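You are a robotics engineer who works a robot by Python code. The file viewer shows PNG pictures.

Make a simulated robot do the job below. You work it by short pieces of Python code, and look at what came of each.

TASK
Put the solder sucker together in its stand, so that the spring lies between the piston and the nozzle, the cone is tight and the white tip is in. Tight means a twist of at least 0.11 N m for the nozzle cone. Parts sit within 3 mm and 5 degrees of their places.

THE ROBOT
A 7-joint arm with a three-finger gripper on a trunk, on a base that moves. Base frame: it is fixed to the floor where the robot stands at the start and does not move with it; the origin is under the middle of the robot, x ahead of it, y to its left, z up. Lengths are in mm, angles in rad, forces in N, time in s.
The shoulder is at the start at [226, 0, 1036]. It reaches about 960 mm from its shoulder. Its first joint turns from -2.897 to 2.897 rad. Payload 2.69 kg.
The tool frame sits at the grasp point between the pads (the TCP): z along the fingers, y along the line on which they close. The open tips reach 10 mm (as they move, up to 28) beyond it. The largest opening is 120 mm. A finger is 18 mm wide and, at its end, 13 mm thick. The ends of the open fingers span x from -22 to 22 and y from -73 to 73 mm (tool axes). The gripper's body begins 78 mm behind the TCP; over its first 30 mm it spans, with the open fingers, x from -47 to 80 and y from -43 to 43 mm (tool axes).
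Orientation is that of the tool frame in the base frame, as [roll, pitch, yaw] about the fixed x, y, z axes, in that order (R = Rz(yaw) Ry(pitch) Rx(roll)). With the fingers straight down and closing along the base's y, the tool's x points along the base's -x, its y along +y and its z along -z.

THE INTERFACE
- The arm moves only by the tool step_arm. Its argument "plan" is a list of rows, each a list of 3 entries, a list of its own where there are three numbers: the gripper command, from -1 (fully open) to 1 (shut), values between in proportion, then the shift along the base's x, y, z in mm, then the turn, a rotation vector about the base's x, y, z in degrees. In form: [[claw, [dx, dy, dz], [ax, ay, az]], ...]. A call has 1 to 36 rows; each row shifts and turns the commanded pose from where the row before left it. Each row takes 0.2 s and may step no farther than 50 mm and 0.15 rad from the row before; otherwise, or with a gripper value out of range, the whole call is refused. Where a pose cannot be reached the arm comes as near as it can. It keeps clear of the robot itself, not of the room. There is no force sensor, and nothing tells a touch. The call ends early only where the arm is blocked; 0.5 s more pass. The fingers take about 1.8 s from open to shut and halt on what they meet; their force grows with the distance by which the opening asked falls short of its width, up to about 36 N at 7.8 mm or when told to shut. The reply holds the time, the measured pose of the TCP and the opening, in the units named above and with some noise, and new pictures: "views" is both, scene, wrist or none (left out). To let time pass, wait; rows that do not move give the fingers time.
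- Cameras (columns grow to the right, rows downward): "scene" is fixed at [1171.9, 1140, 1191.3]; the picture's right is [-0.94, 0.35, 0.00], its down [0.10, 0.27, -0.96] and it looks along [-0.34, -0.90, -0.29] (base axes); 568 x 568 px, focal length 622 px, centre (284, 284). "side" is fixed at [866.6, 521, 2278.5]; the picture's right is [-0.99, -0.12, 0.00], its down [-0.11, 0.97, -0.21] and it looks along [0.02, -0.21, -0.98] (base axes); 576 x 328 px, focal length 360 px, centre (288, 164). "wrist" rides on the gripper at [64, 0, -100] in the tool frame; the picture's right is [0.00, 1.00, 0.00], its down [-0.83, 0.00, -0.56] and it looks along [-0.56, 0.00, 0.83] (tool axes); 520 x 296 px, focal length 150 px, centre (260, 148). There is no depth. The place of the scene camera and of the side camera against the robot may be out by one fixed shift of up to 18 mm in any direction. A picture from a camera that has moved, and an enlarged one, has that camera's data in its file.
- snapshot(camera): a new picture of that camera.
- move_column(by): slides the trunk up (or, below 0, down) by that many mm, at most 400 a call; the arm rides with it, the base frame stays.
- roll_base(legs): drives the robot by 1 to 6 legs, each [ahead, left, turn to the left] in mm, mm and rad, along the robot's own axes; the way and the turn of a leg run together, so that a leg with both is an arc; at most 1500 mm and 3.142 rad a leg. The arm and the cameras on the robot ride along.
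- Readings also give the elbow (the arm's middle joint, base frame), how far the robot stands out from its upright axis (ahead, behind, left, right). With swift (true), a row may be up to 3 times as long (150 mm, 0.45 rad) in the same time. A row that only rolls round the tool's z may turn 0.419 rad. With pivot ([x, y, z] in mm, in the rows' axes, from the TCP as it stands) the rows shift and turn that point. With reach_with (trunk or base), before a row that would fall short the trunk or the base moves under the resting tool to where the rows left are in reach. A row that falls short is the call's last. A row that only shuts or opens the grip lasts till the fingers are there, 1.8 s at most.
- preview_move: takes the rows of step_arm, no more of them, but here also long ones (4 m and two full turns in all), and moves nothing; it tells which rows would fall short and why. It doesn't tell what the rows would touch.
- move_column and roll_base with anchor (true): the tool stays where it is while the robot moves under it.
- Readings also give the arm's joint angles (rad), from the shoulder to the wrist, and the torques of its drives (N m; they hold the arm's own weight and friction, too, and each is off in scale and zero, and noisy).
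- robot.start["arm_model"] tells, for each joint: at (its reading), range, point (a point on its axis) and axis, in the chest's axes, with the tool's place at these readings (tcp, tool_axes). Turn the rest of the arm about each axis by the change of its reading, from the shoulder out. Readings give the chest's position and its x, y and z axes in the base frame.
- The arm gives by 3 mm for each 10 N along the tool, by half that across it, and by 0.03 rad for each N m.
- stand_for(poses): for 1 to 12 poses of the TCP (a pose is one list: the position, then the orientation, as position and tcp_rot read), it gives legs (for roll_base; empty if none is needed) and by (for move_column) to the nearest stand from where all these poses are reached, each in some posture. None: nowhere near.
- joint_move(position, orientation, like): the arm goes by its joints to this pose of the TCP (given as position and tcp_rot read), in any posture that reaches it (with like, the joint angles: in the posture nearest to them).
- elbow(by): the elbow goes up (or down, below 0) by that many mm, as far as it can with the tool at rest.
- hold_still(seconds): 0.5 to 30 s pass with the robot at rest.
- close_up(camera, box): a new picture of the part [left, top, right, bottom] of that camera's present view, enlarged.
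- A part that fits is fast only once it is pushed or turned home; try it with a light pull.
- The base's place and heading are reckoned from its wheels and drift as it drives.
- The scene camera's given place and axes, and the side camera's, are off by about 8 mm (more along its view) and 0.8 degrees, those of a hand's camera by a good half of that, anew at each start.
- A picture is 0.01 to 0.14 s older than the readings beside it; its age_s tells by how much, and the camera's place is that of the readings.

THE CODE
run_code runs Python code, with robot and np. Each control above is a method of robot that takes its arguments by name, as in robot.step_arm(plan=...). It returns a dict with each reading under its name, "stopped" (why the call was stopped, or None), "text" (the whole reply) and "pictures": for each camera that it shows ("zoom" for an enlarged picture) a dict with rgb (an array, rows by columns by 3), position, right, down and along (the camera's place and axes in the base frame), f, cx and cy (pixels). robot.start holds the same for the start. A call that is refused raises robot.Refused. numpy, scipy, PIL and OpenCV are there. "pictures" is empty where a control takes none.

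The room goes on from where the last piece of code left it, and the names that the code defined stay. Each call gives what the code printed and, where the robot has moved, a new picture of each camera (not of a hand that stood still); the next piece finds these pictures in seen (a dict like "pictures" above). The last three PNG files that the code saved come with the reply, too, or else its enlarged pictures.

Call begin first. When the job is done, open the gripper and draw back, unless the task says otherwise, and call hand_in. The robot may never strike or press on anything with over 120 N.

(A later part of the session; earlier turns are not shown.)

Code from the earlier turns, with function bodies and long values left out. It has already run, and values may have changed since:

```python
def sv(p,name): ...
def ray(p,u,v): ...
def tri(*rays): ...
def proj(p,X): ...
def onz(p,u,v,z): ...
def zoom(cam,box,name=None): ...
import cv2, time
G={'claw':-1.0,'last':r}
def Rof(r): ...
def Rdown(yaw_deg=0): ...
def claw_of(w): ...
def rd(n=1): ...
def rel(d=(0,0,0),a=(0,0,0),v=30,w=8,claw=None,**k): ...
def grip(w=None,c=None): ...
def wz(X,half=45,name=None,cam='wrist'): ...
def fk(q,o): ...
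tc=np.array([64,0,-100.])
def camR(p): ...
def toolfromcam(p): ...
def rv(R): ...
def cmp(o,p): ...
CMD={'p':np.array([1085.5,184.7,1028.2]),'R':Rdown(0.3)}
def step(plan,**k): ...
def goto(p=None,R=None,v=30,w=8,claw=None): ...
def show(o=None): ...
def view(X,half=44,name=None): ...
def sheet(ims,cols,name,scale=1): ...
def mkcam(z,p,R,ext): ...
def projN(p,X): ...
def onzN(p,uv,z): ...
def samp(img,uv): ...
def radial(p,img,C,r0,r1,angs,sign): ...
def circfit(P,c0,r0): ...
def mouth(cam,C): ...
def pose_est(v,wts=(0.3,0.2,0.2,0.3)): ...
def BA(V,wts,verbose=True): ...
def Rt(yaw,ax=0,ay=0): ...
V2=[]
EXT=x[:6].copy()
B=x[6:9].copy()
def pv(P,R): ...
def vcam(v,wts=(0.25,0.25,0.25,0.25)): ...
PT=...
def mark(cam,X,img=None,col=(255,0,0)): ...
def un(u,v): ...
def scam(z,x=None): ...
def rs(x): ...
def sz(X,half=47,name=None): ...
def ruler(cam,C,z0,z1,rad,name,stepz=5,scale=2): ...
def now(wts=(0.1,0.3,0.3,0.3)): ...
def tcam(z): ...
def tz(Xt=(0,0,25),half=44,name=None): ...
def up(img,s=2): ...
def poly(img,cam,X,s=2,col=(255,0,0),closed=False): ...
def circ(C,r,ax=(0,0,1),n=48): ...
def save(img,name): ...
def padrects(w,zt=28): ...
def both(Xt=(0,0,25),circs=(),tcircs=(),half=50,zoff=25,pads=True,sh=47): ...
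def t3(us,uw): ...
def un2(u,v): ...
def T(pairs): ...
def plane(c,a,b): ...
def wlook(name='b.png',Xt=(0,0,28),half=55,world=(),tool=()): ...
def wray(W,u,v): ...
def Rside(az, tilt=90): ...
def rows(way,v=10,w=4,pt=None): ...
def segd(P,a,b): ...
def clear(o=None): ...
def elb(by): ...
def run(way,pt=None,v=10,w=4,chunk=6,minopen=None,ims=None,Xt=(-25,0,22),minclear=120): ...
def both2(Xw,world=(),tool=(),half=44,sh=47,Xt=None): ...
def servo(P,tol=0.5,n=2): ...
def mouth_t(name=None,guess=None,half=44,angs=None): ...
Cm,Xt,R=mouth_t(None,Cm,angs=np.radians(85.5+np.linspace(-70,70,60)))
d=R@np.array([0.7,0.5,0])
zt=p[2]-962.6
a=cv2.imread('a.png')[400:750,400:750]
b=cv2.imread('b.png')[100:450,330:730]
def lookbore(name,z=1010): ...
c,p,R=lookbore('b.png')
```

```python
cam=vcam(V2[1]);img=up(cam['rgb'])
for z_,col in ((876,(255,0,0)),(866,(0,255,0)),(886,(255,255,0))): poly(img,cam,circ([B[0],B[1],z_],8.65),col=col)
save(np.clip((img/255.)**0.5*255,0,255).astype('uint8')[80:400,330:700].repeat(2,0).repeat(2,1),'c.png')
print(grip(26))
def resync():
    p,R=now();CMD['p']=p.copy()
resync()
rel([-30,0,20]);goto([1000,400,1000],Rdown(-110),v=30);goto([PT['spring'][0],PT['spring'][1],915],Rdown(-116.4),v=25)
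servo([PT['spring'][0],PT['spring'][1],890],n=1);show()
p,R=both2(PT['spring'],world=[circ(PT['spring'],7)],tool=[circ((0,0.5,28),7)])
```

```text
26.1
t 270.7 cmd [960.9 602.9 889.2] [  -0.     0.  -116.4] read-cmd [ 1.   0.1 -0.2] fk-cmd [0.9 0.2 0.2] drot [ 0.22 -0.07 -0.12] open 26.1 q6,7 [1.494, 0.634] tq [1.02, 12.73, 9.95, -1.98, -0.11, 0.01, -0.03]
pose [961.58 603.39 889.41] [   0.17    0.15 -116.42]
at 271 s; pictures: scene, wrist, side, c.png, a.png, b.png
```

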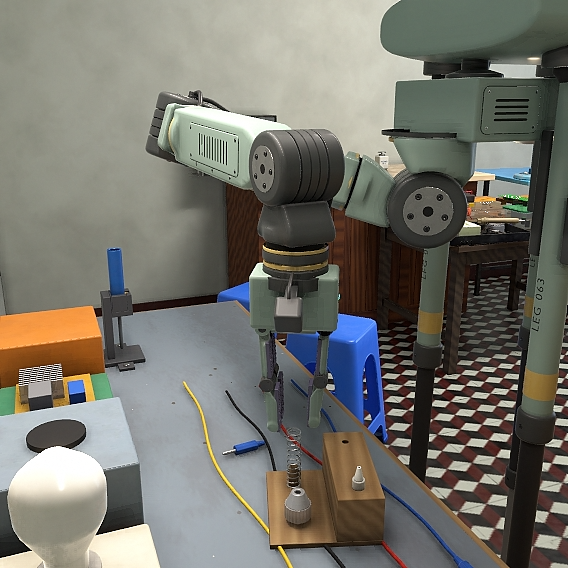

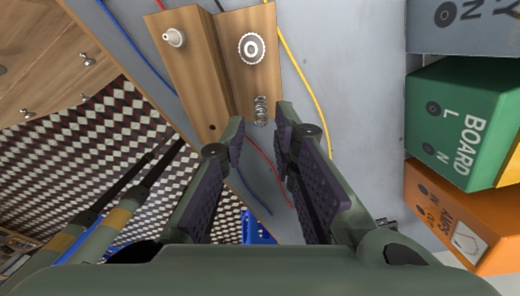

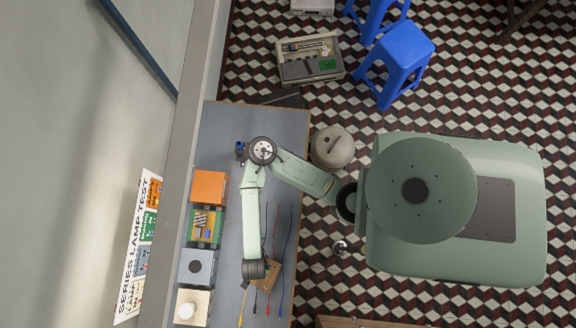

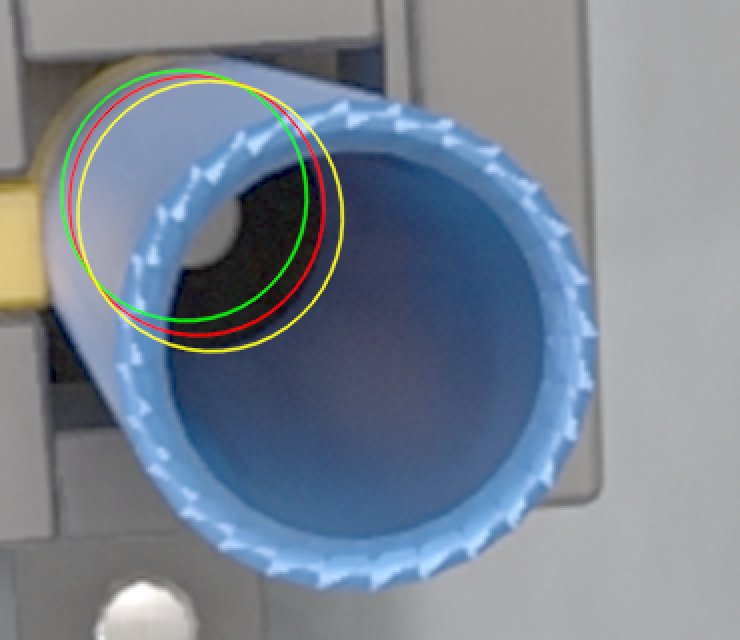

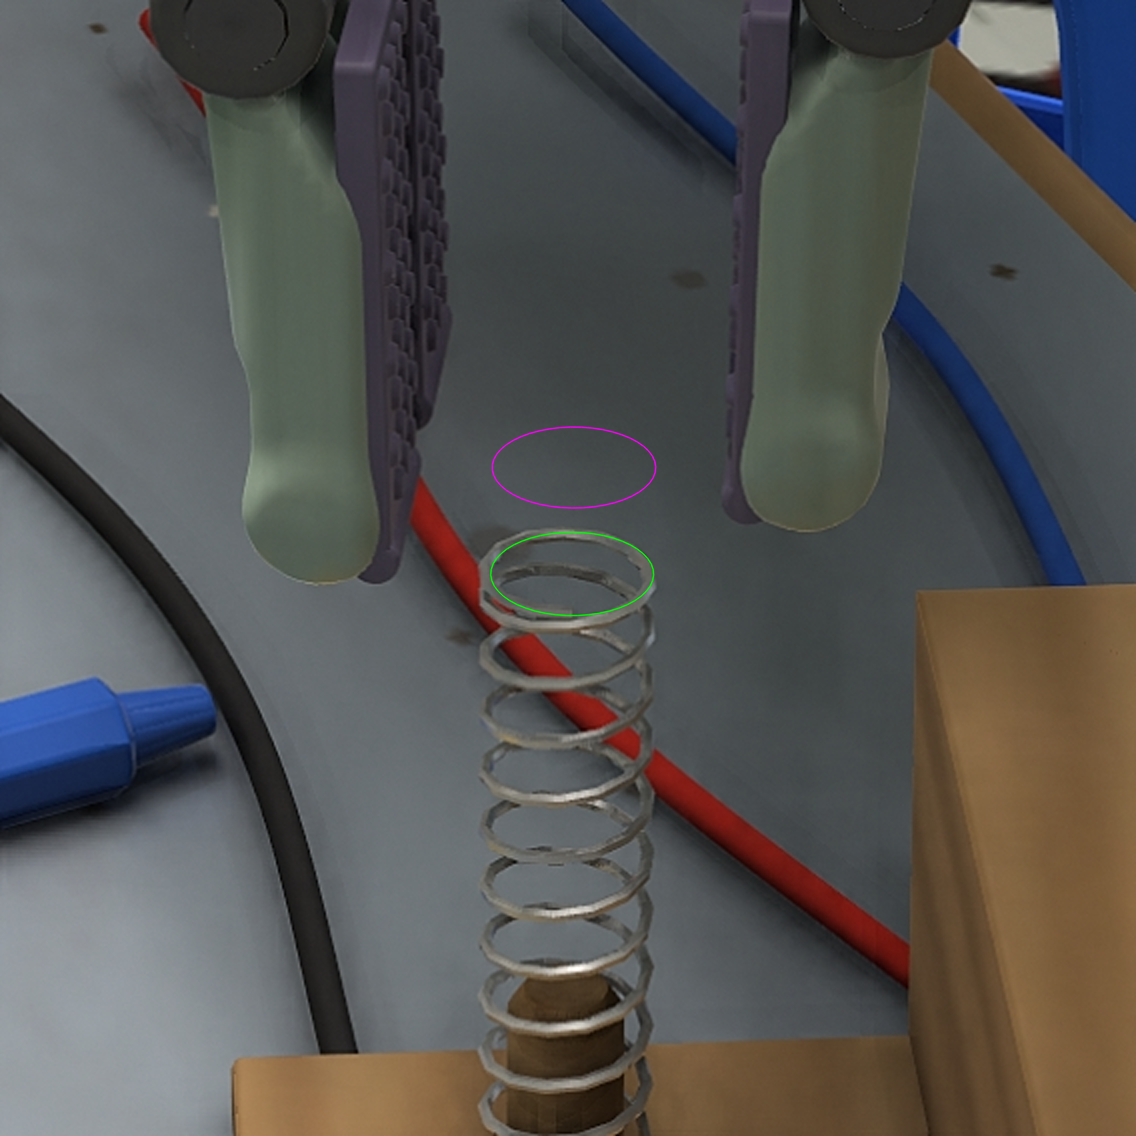

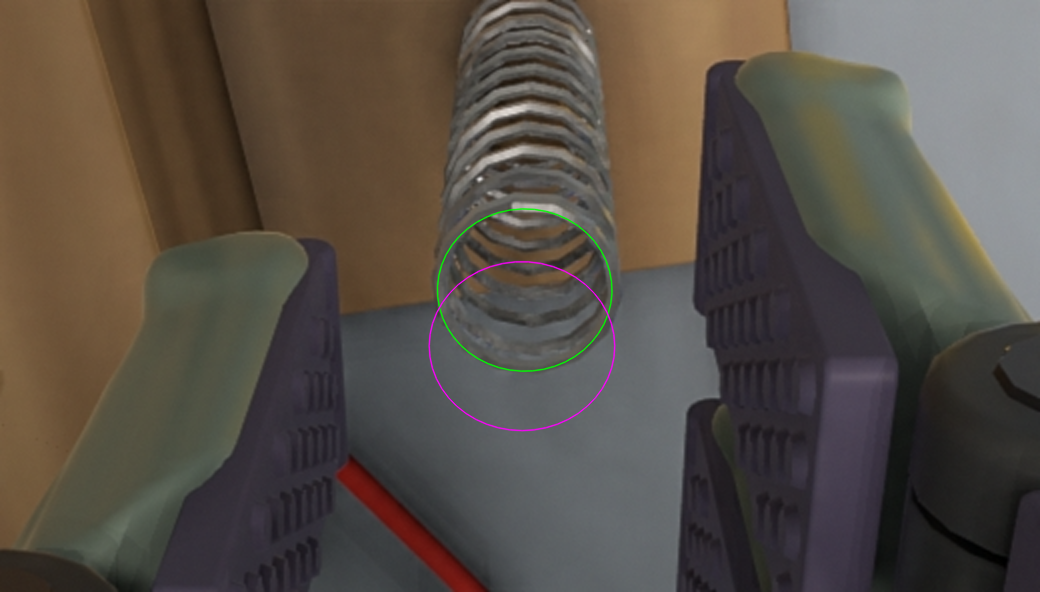

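```python
X,e=t3((567,578),(527,286));print(X,e)
d=R@(X-[0,0.5,8]);print(d)
rel([d[0],d[1],0]);rel([0,0,d[2]],v=4);show()
p,R=both(tcircs=[((0,0.5,8),7.5)],Xt=(0,0,20))
```

```text
[ 0.41433315  0.98660204 38.46446063] [0.1, 0.1]
[  0.64855801   0.25005026 -30.4632346 ]
t 273.4 cmd [961.5 603.2 858.7] [  -0.     0.  -116.4] read-cmd [-0.5  0.5 -1.3] fk-cmd [ 0.7  0.9 -1. ] drot [ 0.22 -0.07 -0.12] open 26.1 q6,7 [1.466, 0.654] tq [0.77, 12.96, 10.46, -0.94, -0.15, -0.07, -0.01]
pose [961.44 603.82 858.18] [ 2.1000e-01  1.0000e-01 -1.1645e+02]
at 274 s; pictures: scene, wrist, side, a.png, b.png
```

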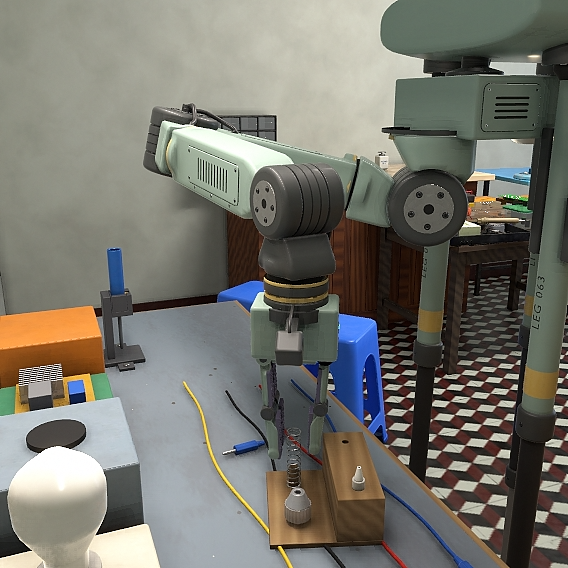

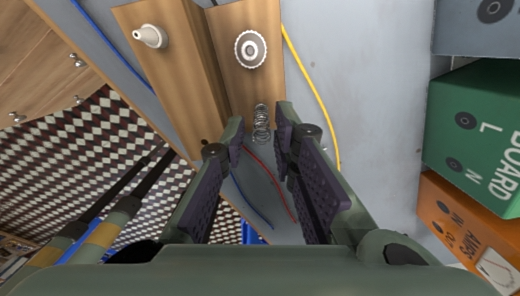

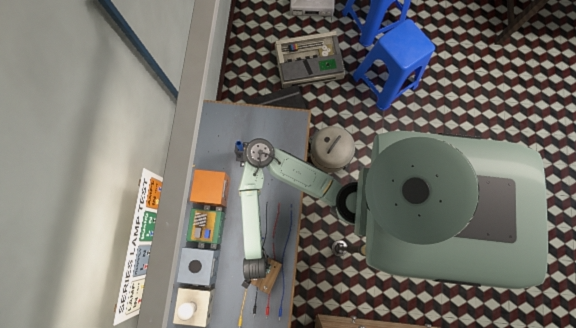

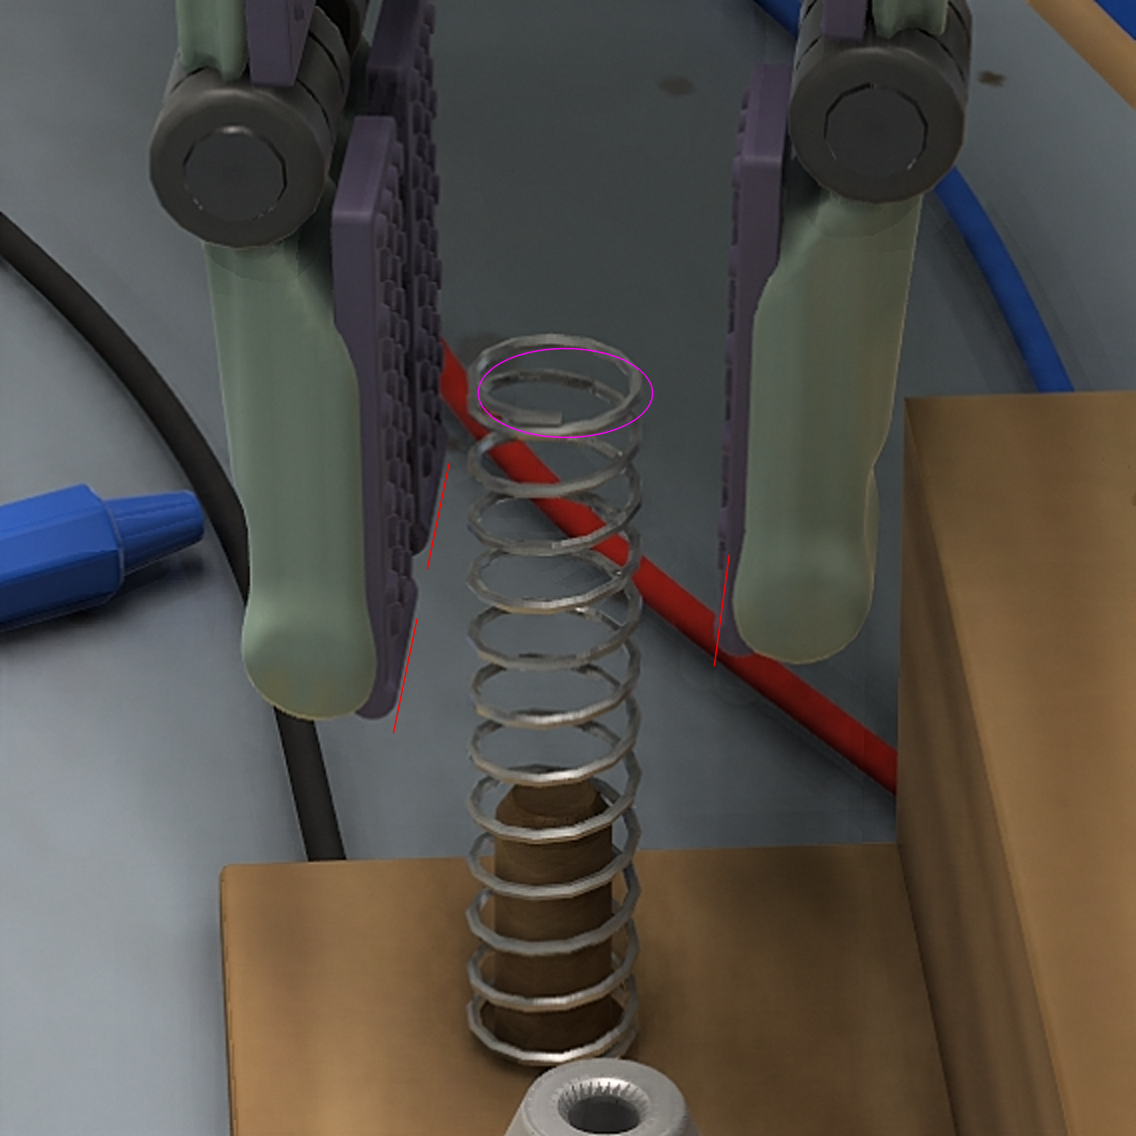

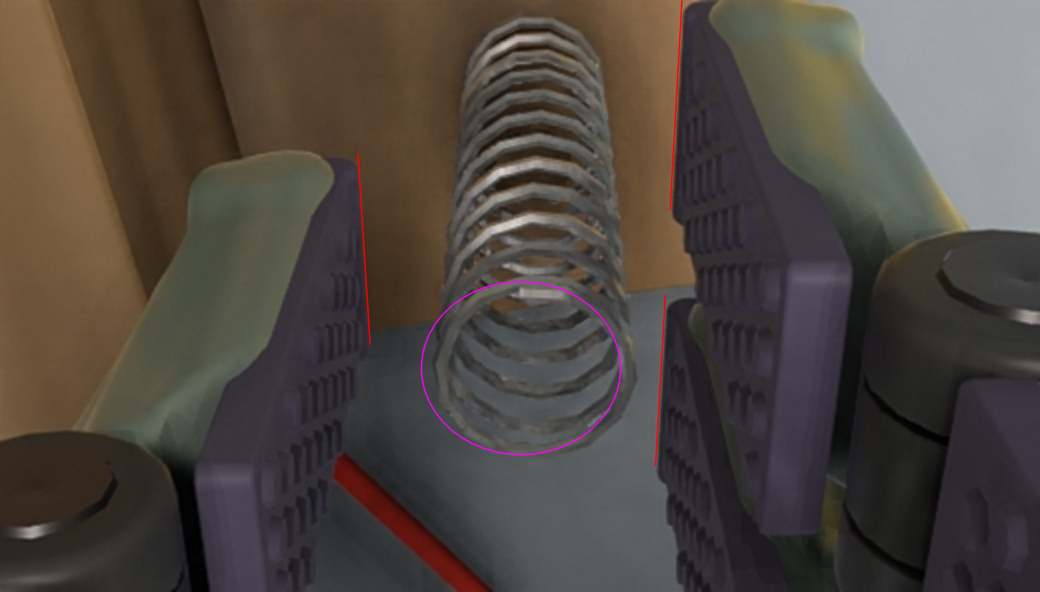

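```python
rel(R@np.array([0,1.1,0]))
print(grip(19));print(grip(8.5));show()
ims=[tz((0,0,25),44)['rgb']]
rel([0,0,12],v=3);show();ims.append(tz((0,0,25),44)['rgb'])
G['last']=robot.hold_still(seconds=5);show();ims.append(tz((0,0,25),44)['rgb'])
rel([0,0,28],v=4);show();ims.append(tz((0,0,25),44)['rgb'])
sheet(ims,2,'c.png')
p,R=both(Xt=(0,0,40),tcircs=[((0,0.5,7.5),7.5),((0,0.5,71),7.5)],zoff=45,sh=52)
```

```text
19.2
14.7
t 276.1 cmd [962.5 602.7 858.7] [  -0.     0.  -116.4] read-cmd [ 0.3  1.4 -0.9] fk-cmd [ 1.   1.4 -0.8] drot [ 0.22 -0.07 -0.12] open 14.7 q6,7 [1.466, 0.653] tq [0.78, 13.18, 10.05, -1.57, -0.12, 0.03, -0.07]
t 277.2 cmd [962.5 602.7 870.7] [  -0.     0.  -116.4] read-cmd [0.3 1.  0.7] fk-cmd [0.6 1.5 0.2] drot [ 0.19 -0.13 -0.12] open 14.7 q6,7 [1.48, 0.648] tq [1.1, 13.09, 9.95, -2.07, -0.05, 0.15, -0.04]
t 282.2 cmd [962.5 602.7 870.7] [  -0.     0.  -116.4] read-cmd [0.3 1.2 0.4] fk-cmd [ 0.2  1.2 -0.8] drot [ 0.19 -0.13 -0.12] open 14.7 q6,7 [1.48, 0.648] tq [0.98, 13.21, 10.03, -1.68, -0.08, 0.02, -0.05]
t 283.9 cmd [962.5 602.7 898.7] [  -0.     0.  -116.4] read-cmd [ 0.6 -0.1 -0.8] fk-cmd [ 1.6  0.8 -0.9] drot [ 0.19 -0.13 -0.12] open 14.7 q6,7 [1.517, 0.632] tq [1.39, 13.15, 10.3, -2.37, 0.03, 0.12, -0.09]
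pose [963.17 603.65 898.12] [ 2.500e-01  1.000e-01 -1.164e+02]
at 284 s; pictures: scene, wrist, side, c.png, a.png, b.png
```

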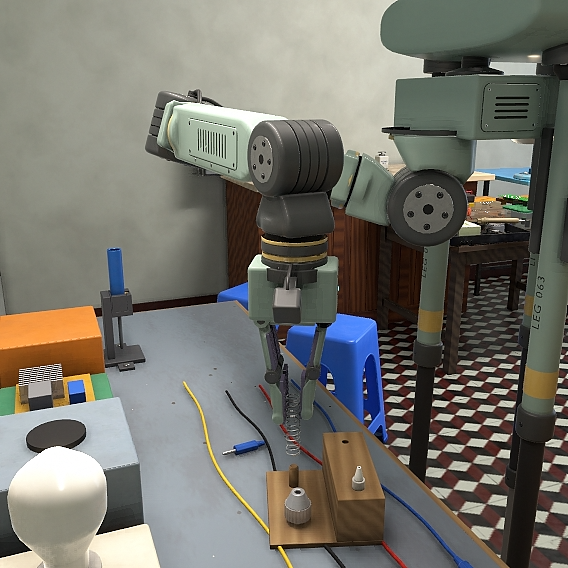

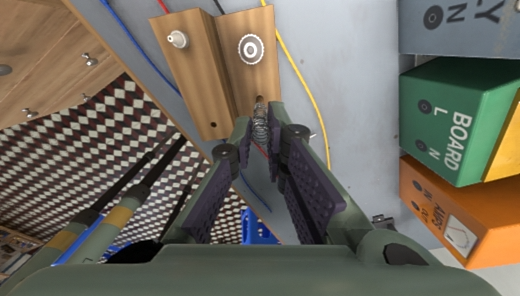

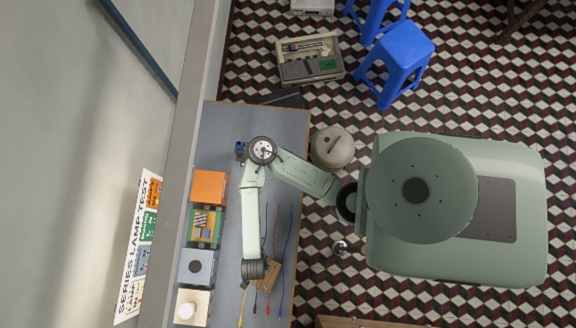

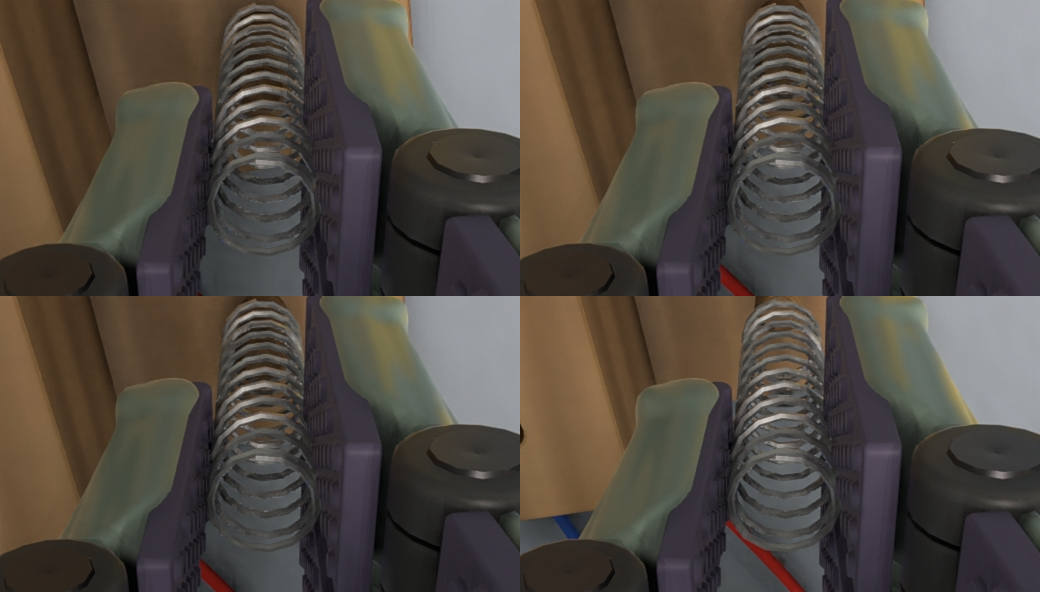

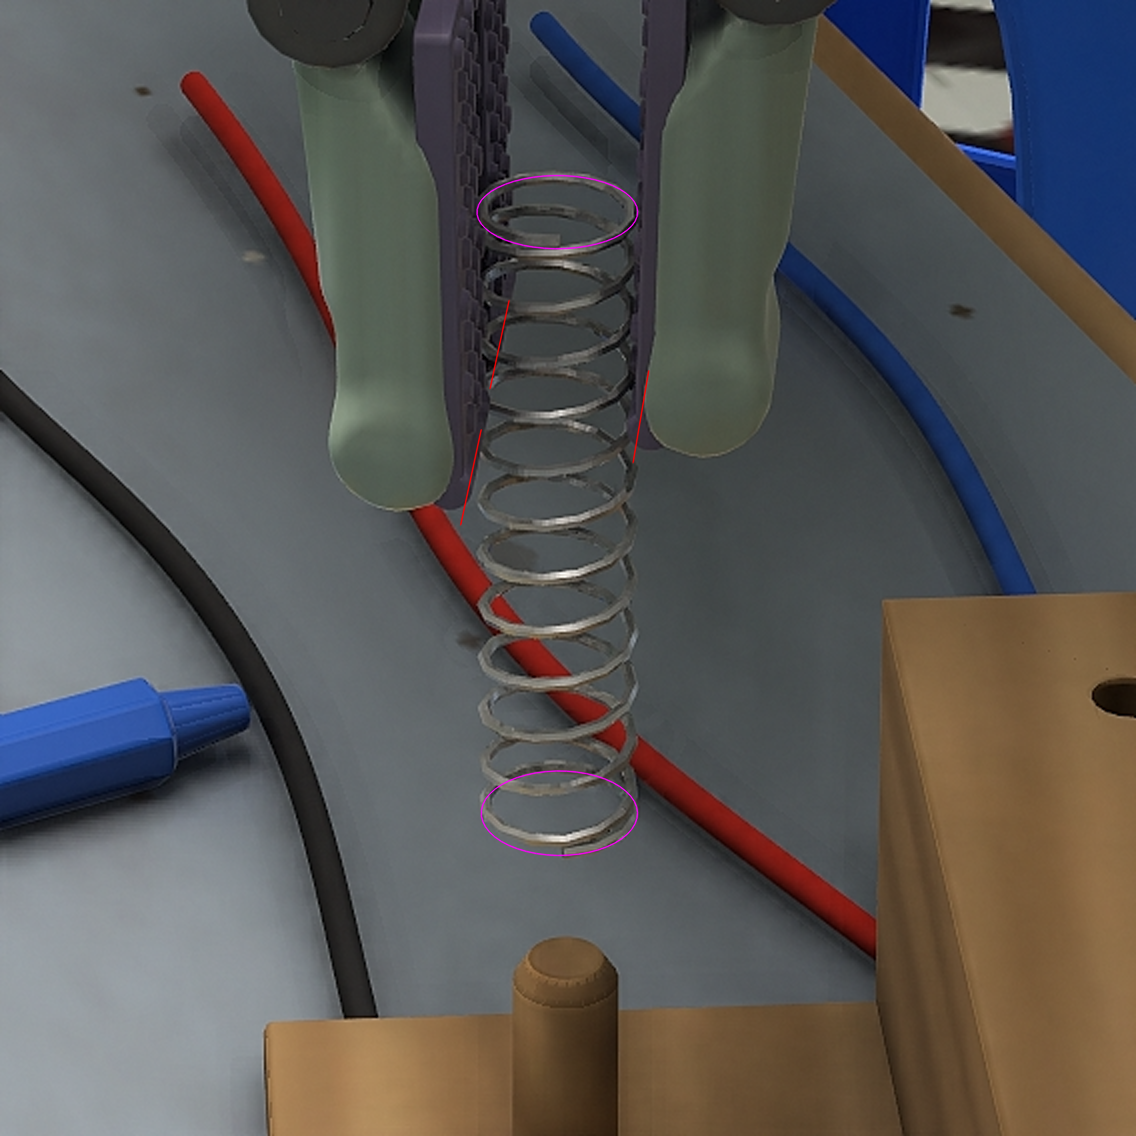

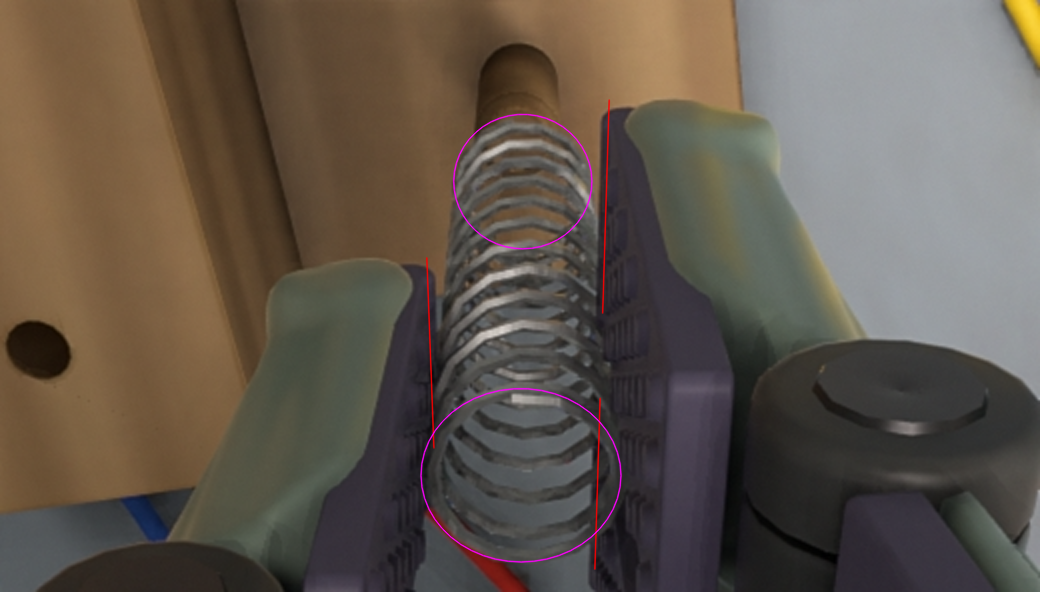

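```python
resync();ims=[]
way=[([975,540,910],Rdown(-112)),([1020,230,930],Rdown(-94.5)),([1020,200,1046],Rdown(-94.5)),([B[0]-2,B[1]-1,1046],Rdown(-94.5))]
ok=run(way,None,v=8,w=2,chunk=12,minopen=13,ims=ims,Xt=(0,0,35))
Cm,Xt,R=mouth_t('c.png',B,angs=np.radians(85.5+np.linspace(-120,120,80)))
STL=[circ((0,0.5,7.5),7.5),circ((-0.4,0.5,71),7.5)]
p,R=both2(B+[0,0,15],world=[circ(Cm,10.8)],tool=STL)
```

```text
[978. 517. 912.] elbow [943.6, 155.2, 1129.1] clear 223 open 14.7 q [0.756, 1.81, -1.339, 2.293, -1.239, 1.581, 0.365] trunk 0.0
[992. 424. 918.] elbow [876.4, 81.7, 1105.5] clear 239 open 14.7 q [1.033, 1.731, -1.271, 2.33, -1.244, 1.674, 0.044] trunk 0.0
[1005.  331.  924.] elbow [797.4, 36.8, 1098.1] clear 244 open 14.7 q [1.295, 1.716, -1.251, 2.293, -1.248, 1.705, -0.34] trunk 0.0
[1019.  238.  930.] elbow [733.5, 17.6, 1099.1] clear 224 open 14.7 q [1.475, 1.712, -1.274, 2.178, -1.283, 1.724, -0.733] trunk 0.0
[1020.  208. 1015.] elbow [717.8, 29.0, 1153.9] clear 297 open 14.7 q [1.52, 1.854, -1.148, 2.025, -1.121, 1.801, -0.867] trunk 0.0
[1077.  177. 1046.] elbow [761.1, 41.1, 1163.8] clear 306 open 14.7 q [1.396, 1.894, -1.189, 1.763, -1.164, 1.859, -0.998] trunk 0.0
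[1091.  172. 1046.] elbow [768.7, 48.2, 1164.5] clear 303 open 14.7 q [1.361, 1.895, -1.21, 1.705, -1.183, 1.861, -1.025] trunk 0.0
mouth world [1093.36  173.04  962.63] tool [ 3.16  2.87 83.75] inliers 38 pose [1090.1  169.9 1046.4] [ 1.80e-01  3.00e-02 -9.44e+01]
pose [1090.02  169.92 1046.42] [ 1.80e-01  4.00e-02 -9.44e+01]
at 303 s; pictures: scene, wrist, side, c.png, a.png, b.png
```

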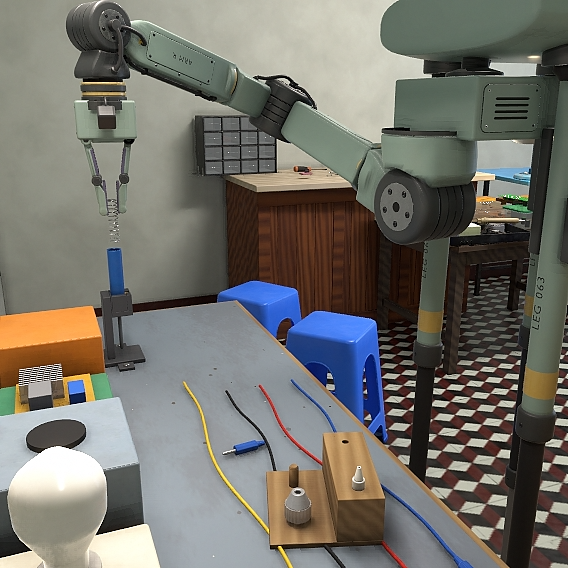

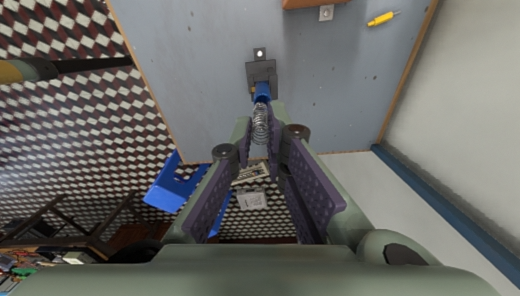

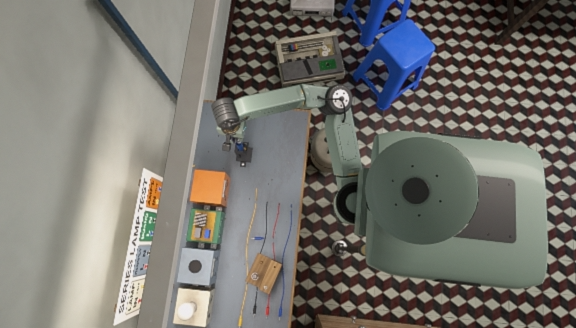

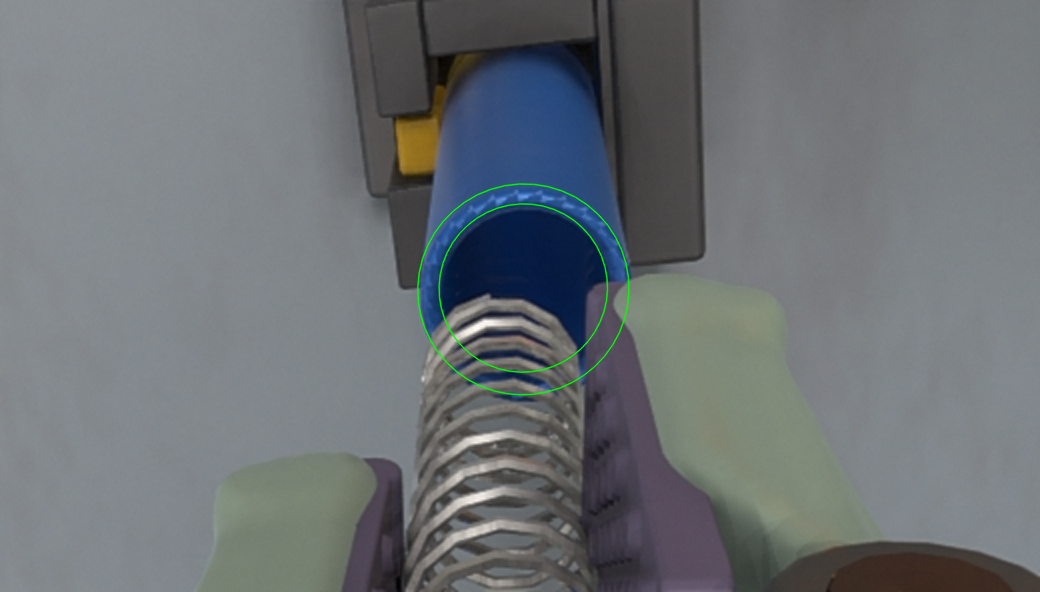

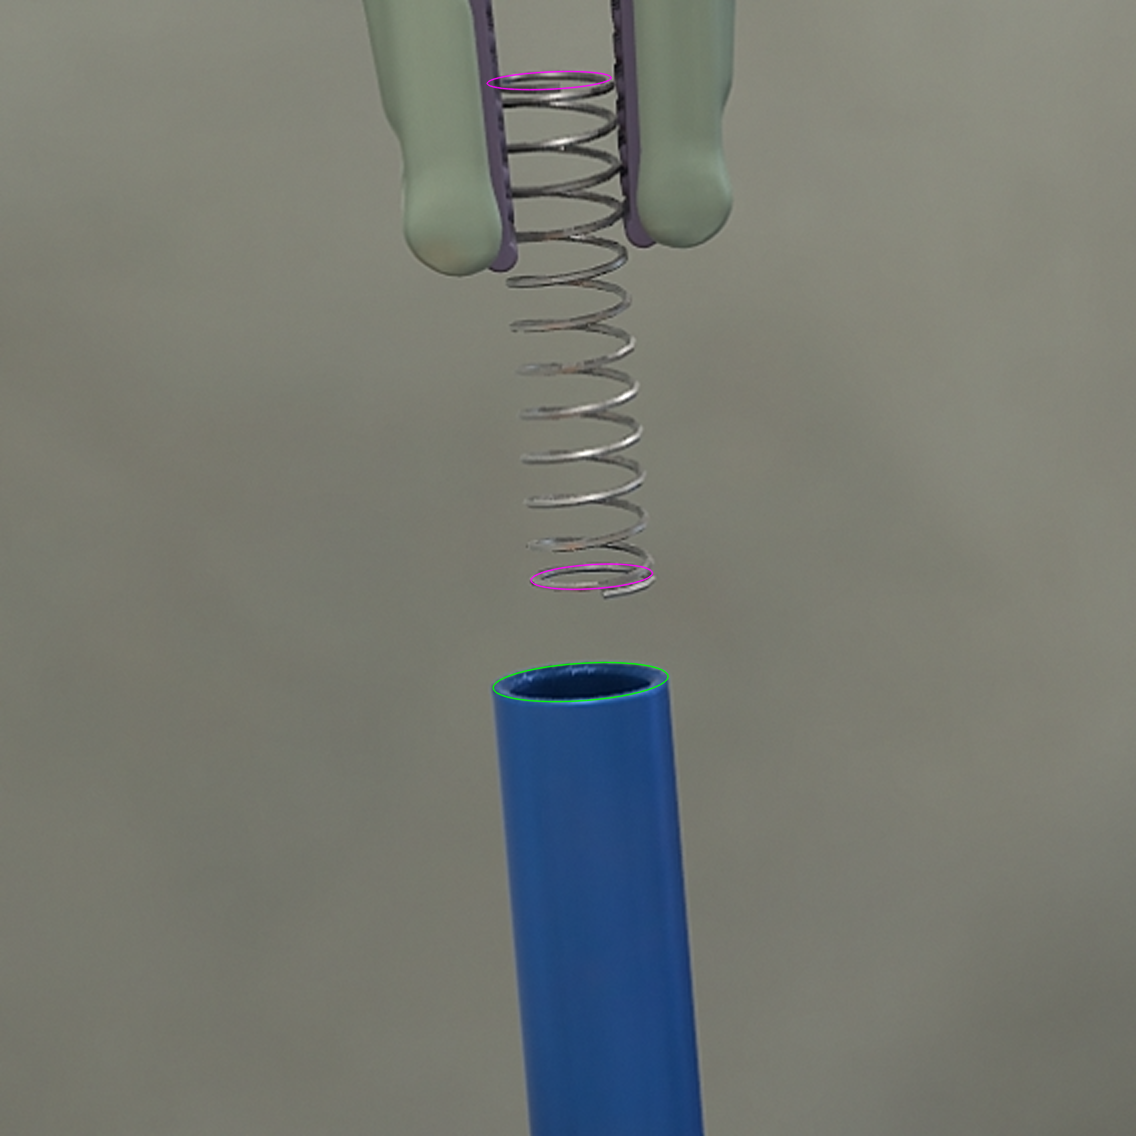

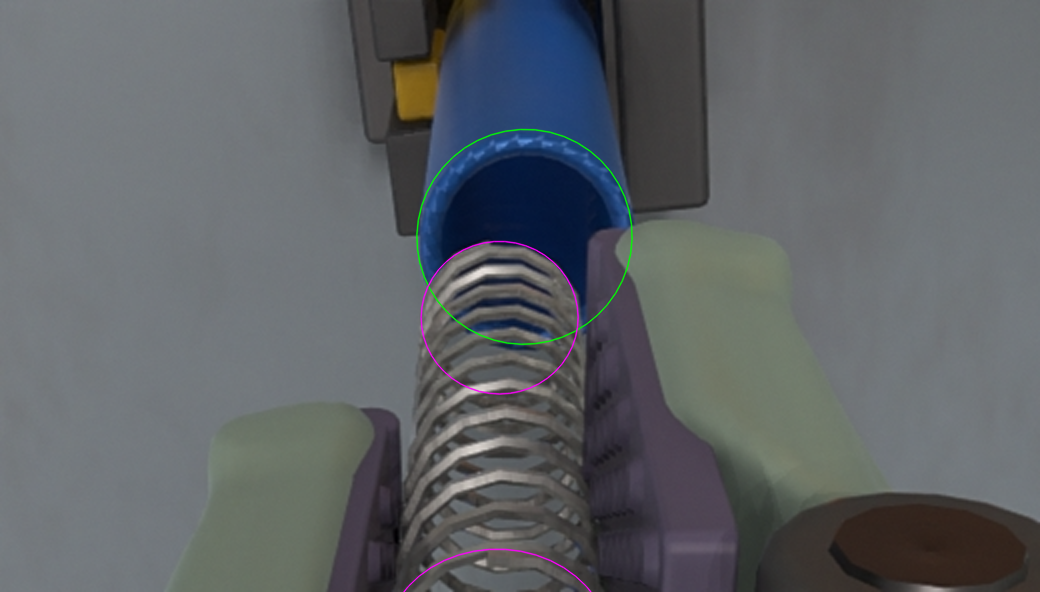

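```python
d=R@np.array([3.2,2.3,0]);rel([d[0],d[1],-8],v=2.5);show()
def crop(ax=(400,750,400,750),bx=(100,450,330,730)):
    a=cv2.imread('a.png')[ax[0]:ax[1],ax[2]:ax[3]];cv2.imwrite('a.png',cv2.resize(a,None,fx=2.5,fy=2.5,interpolation=cv2.INTER_CUBIC))
    b=cv2.imread('b.png')[bx[0]:bx[1],bx[2]:bx[3]];cv2.imwrite('b.png',cv2.resize(b,None,fx=2.2,fy=2.2,interpolation=cv2.INTER_CUBIC))
p,R=now();zt=p[2]-962.6
p,R=both2(B+[0,0,3],tool=[circ((-0.5,0.6,zt+0.28),10.8),circ((-0.5,0.6,71.5),7.5)]);crop()
```

```text
t 304.5 cmd [1093.7  174.9 1038. ] [ -0.    0.  -94.5] read-cmd [-1.8 -1.3 -1.7] fk-cmd [-1.8 -3.2  0.1] drot [ 0.1  -0.16  0.04] open 14.7 q6,7 [1.847, -1.016] tq [1.24, 15.53, 10.68, -2.26, -0.14, -0.05, -0.05]
pose [1092.33  172.81 1037.21] [ 1.900e-01 -6.000e-02 -9.439e+01]
at 305 s; pictures: scene, wrist, side, a.png, b.png
```

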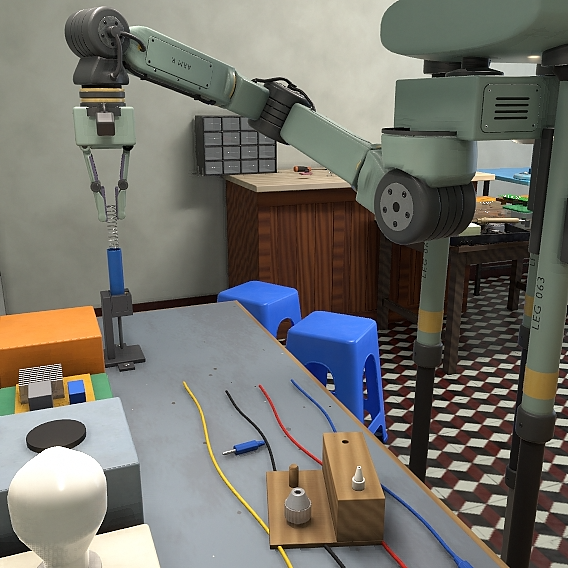

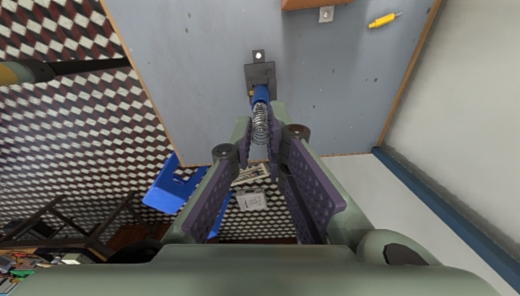

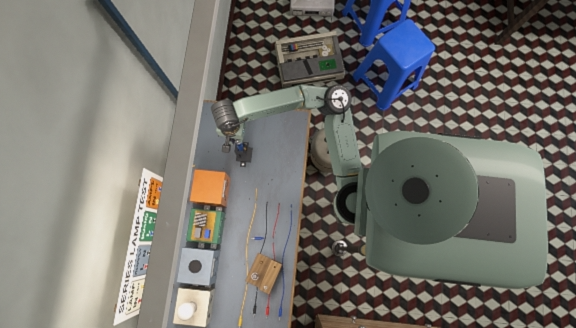

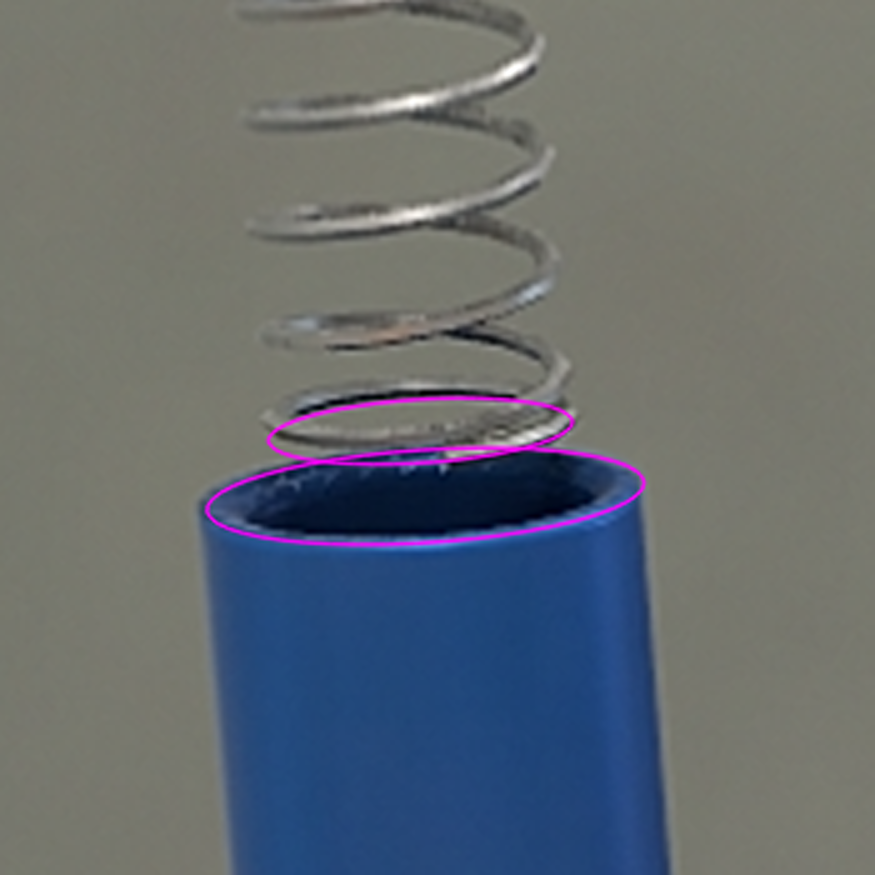

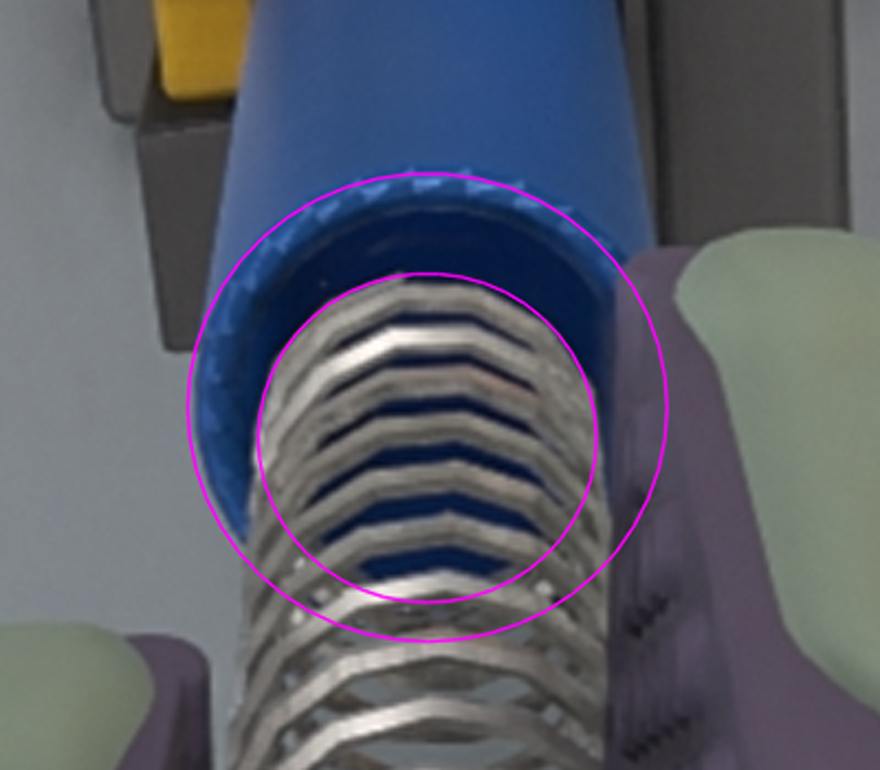

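```python
tgt=np.array([1092.9,173.0]);ims=[]
for z in (1028,1015,1003,993):
    p,R=now();d=np.r_[np.clip((tgt-p[:2])*0.7,-0.8,0.8),z-p[2]];rel(d,v=2.5);show()
    ims.append(sz(B+[0,0,20])['rgb'])
sheet(ims,2,'c.png',0.8)
p,R=now();zt=p[2]-962.6
p,R=both2(B+[0,0,3],tool=[circ((-0.2,0.6,zt+0.28),10.8)]);crop()
```

```text
t 306.7 cmd [1094.1  175.  1028.8] [ -0.    0.  -94.5] read-cmd [-0.6 -2.9 -0.4] fk-cmd [-2.7 -3.   0.3] drot [ 0.1  -0.16  0.04] open 14.7 q6,7 [1.834, -1.011] tq [0.57, 15.63, 10.75, -1.95, -0.14, -0.03, 0.03]
t 308.4 cmd [1094.3  175.  1015.2] [ -0.    0.  -94.5] read-cmd [-1.8 -2.6 -0.3] fk-cmd [-2.4 -3.3  0.6] drot [ 0.1  -0.16  0.04] open 14.7 q6,7 [1.817, -1.004] tq [1.23, 15.54, 10.61, -1.75, -0.07, -0.06, 0.01]
t 310.0 cmd [1094.7  174.9 1003. ] [ -0.    0.  -94.5] read-cmd [-2.3 -1.4 -0.4] fk-cmd [-2.8 -2.2  0.8] drot [ 0.11 -0.1   0.04] open 14.7 q6,7 [1.801, -0.998] tq [1.53, 15.43, 11.04, -1.52, -0.12, -0.07, -0.02]
t 311.4 cmd [1094.9  174.5  993.1] [ -0.    0.  -94.5] read-cmd [-2.5 -2.6 -1. ] fk-cmd [-2.3 -3.2  0.7] drot [ 0.1  -0.16  0.04] open 14.7 q6,7 [1.787, -0.998] tq [1.48, 15.58, 11.06, -1.52, -0.15, -0.05, -0.03]
pose [1092.63  172.42  993.21] [ 2.400e-01  3.000e-02 -9.442e+01]
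at 312 s; pictures: scene, wrist, side, c.png, a.png, b.png
```

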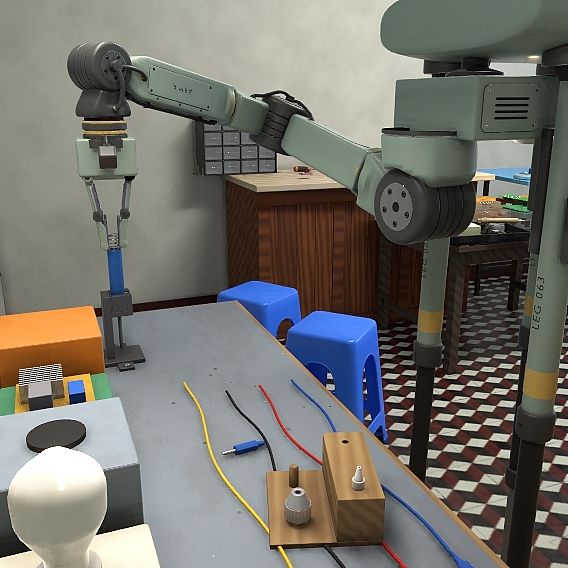

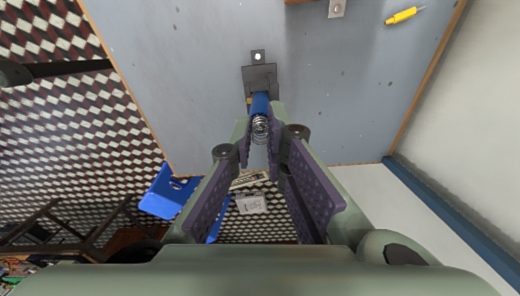

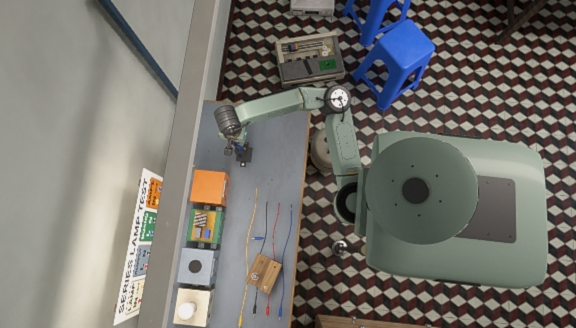

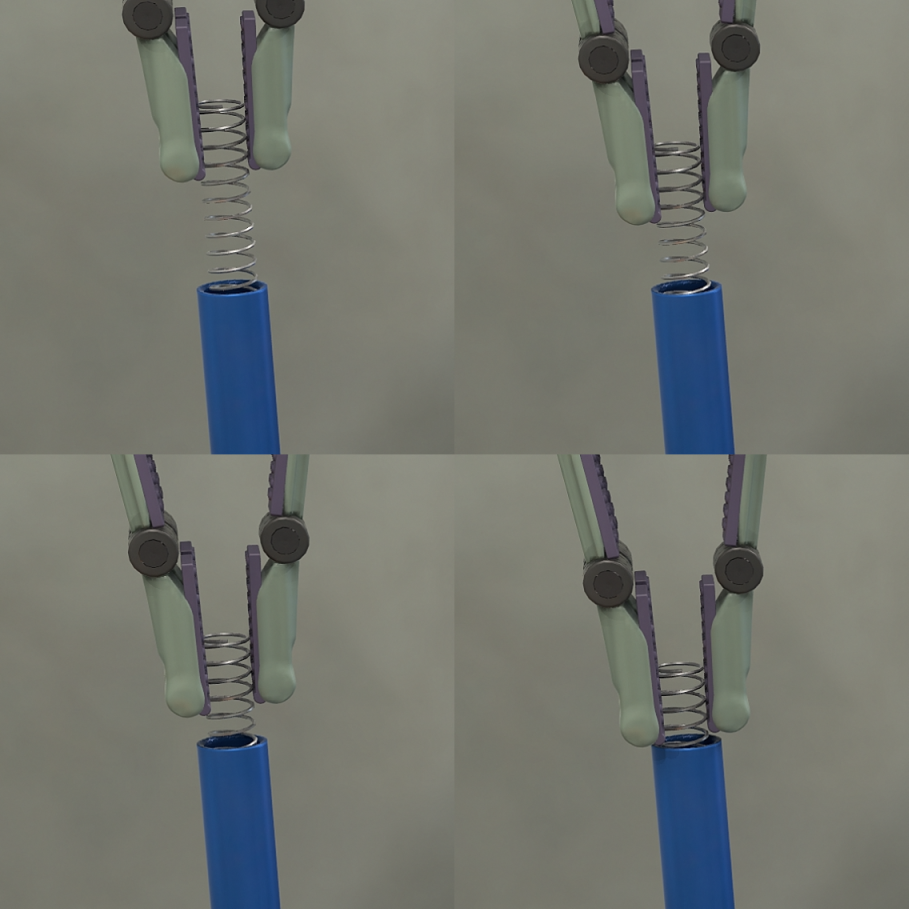

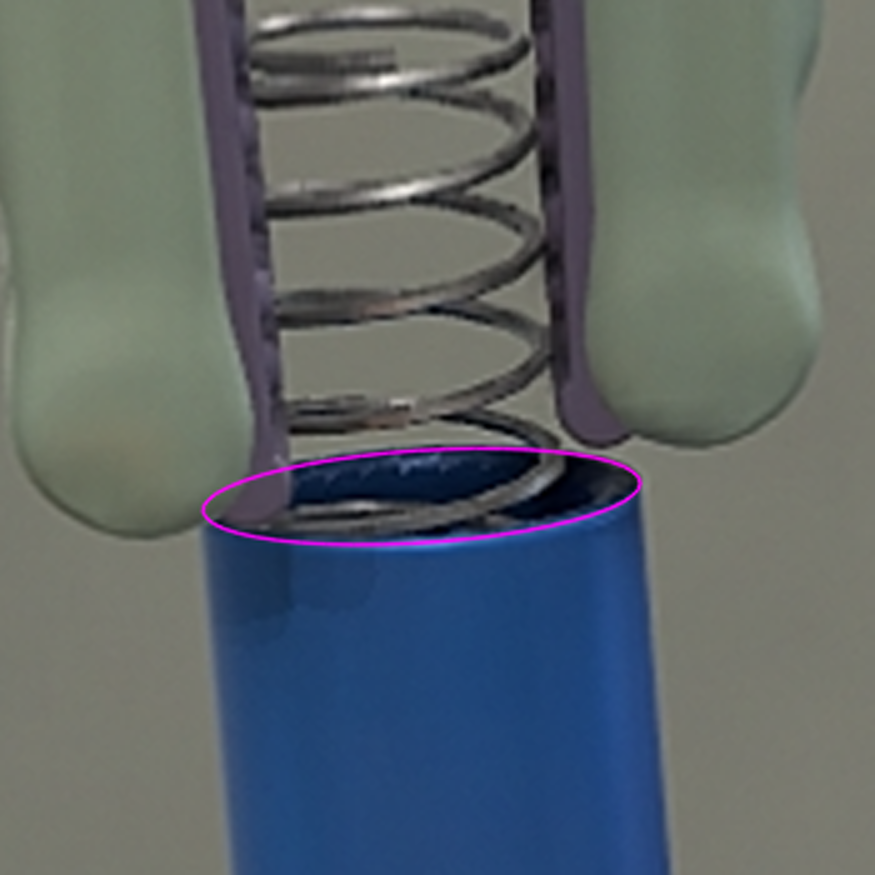

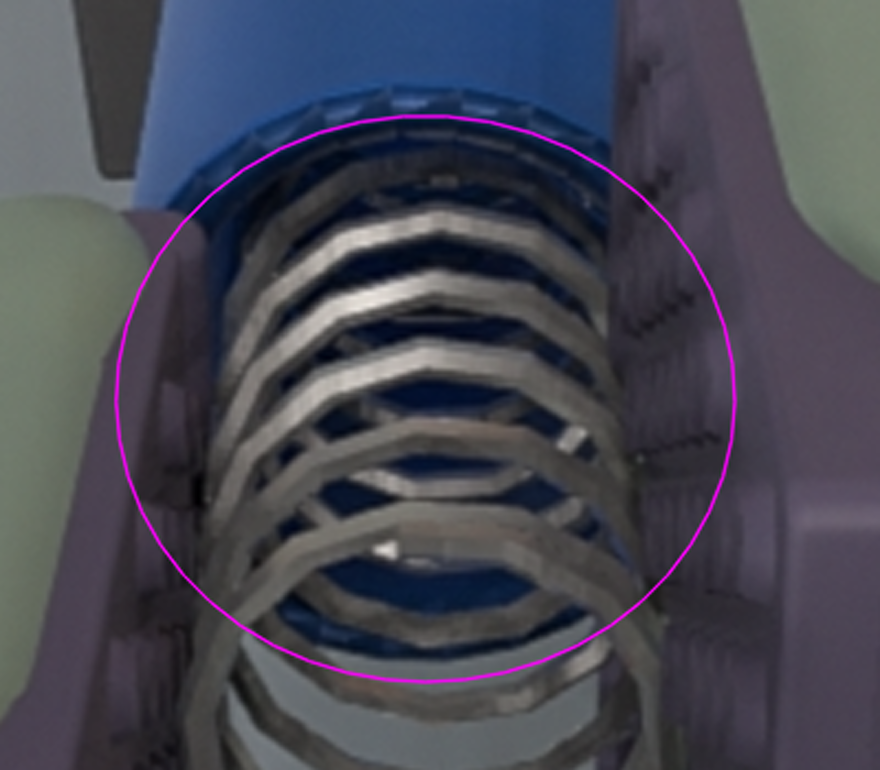

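```python
print(grip(22));G['last']=robot.hold_still(seconds=1)
c=tz((0,0,35),44,'c.png')
rel([0,0,22],v=6)
c=sz(B-[0,0,70],70,'a.png')
c,p,R=lookbore('b.png');show()
```

```text
22.6
t 317.1 cmd [1090.2  116.9 1010.2] [ -0.    0.  -94.5] read-cmd [-3.4 -4.1 -0.2] fk-cmd [-2.  -3.2  0.1] drot [ 0.11 -0.1   0.04] open 22.6 q6,7 [1.803, -1.169] tq [1.17, 17.2, 10.57, -1.51, -0.14, -0.01, -0.04]
at 317 s; pictures: scene, wrist, side, c.png, a.png, b.png
```

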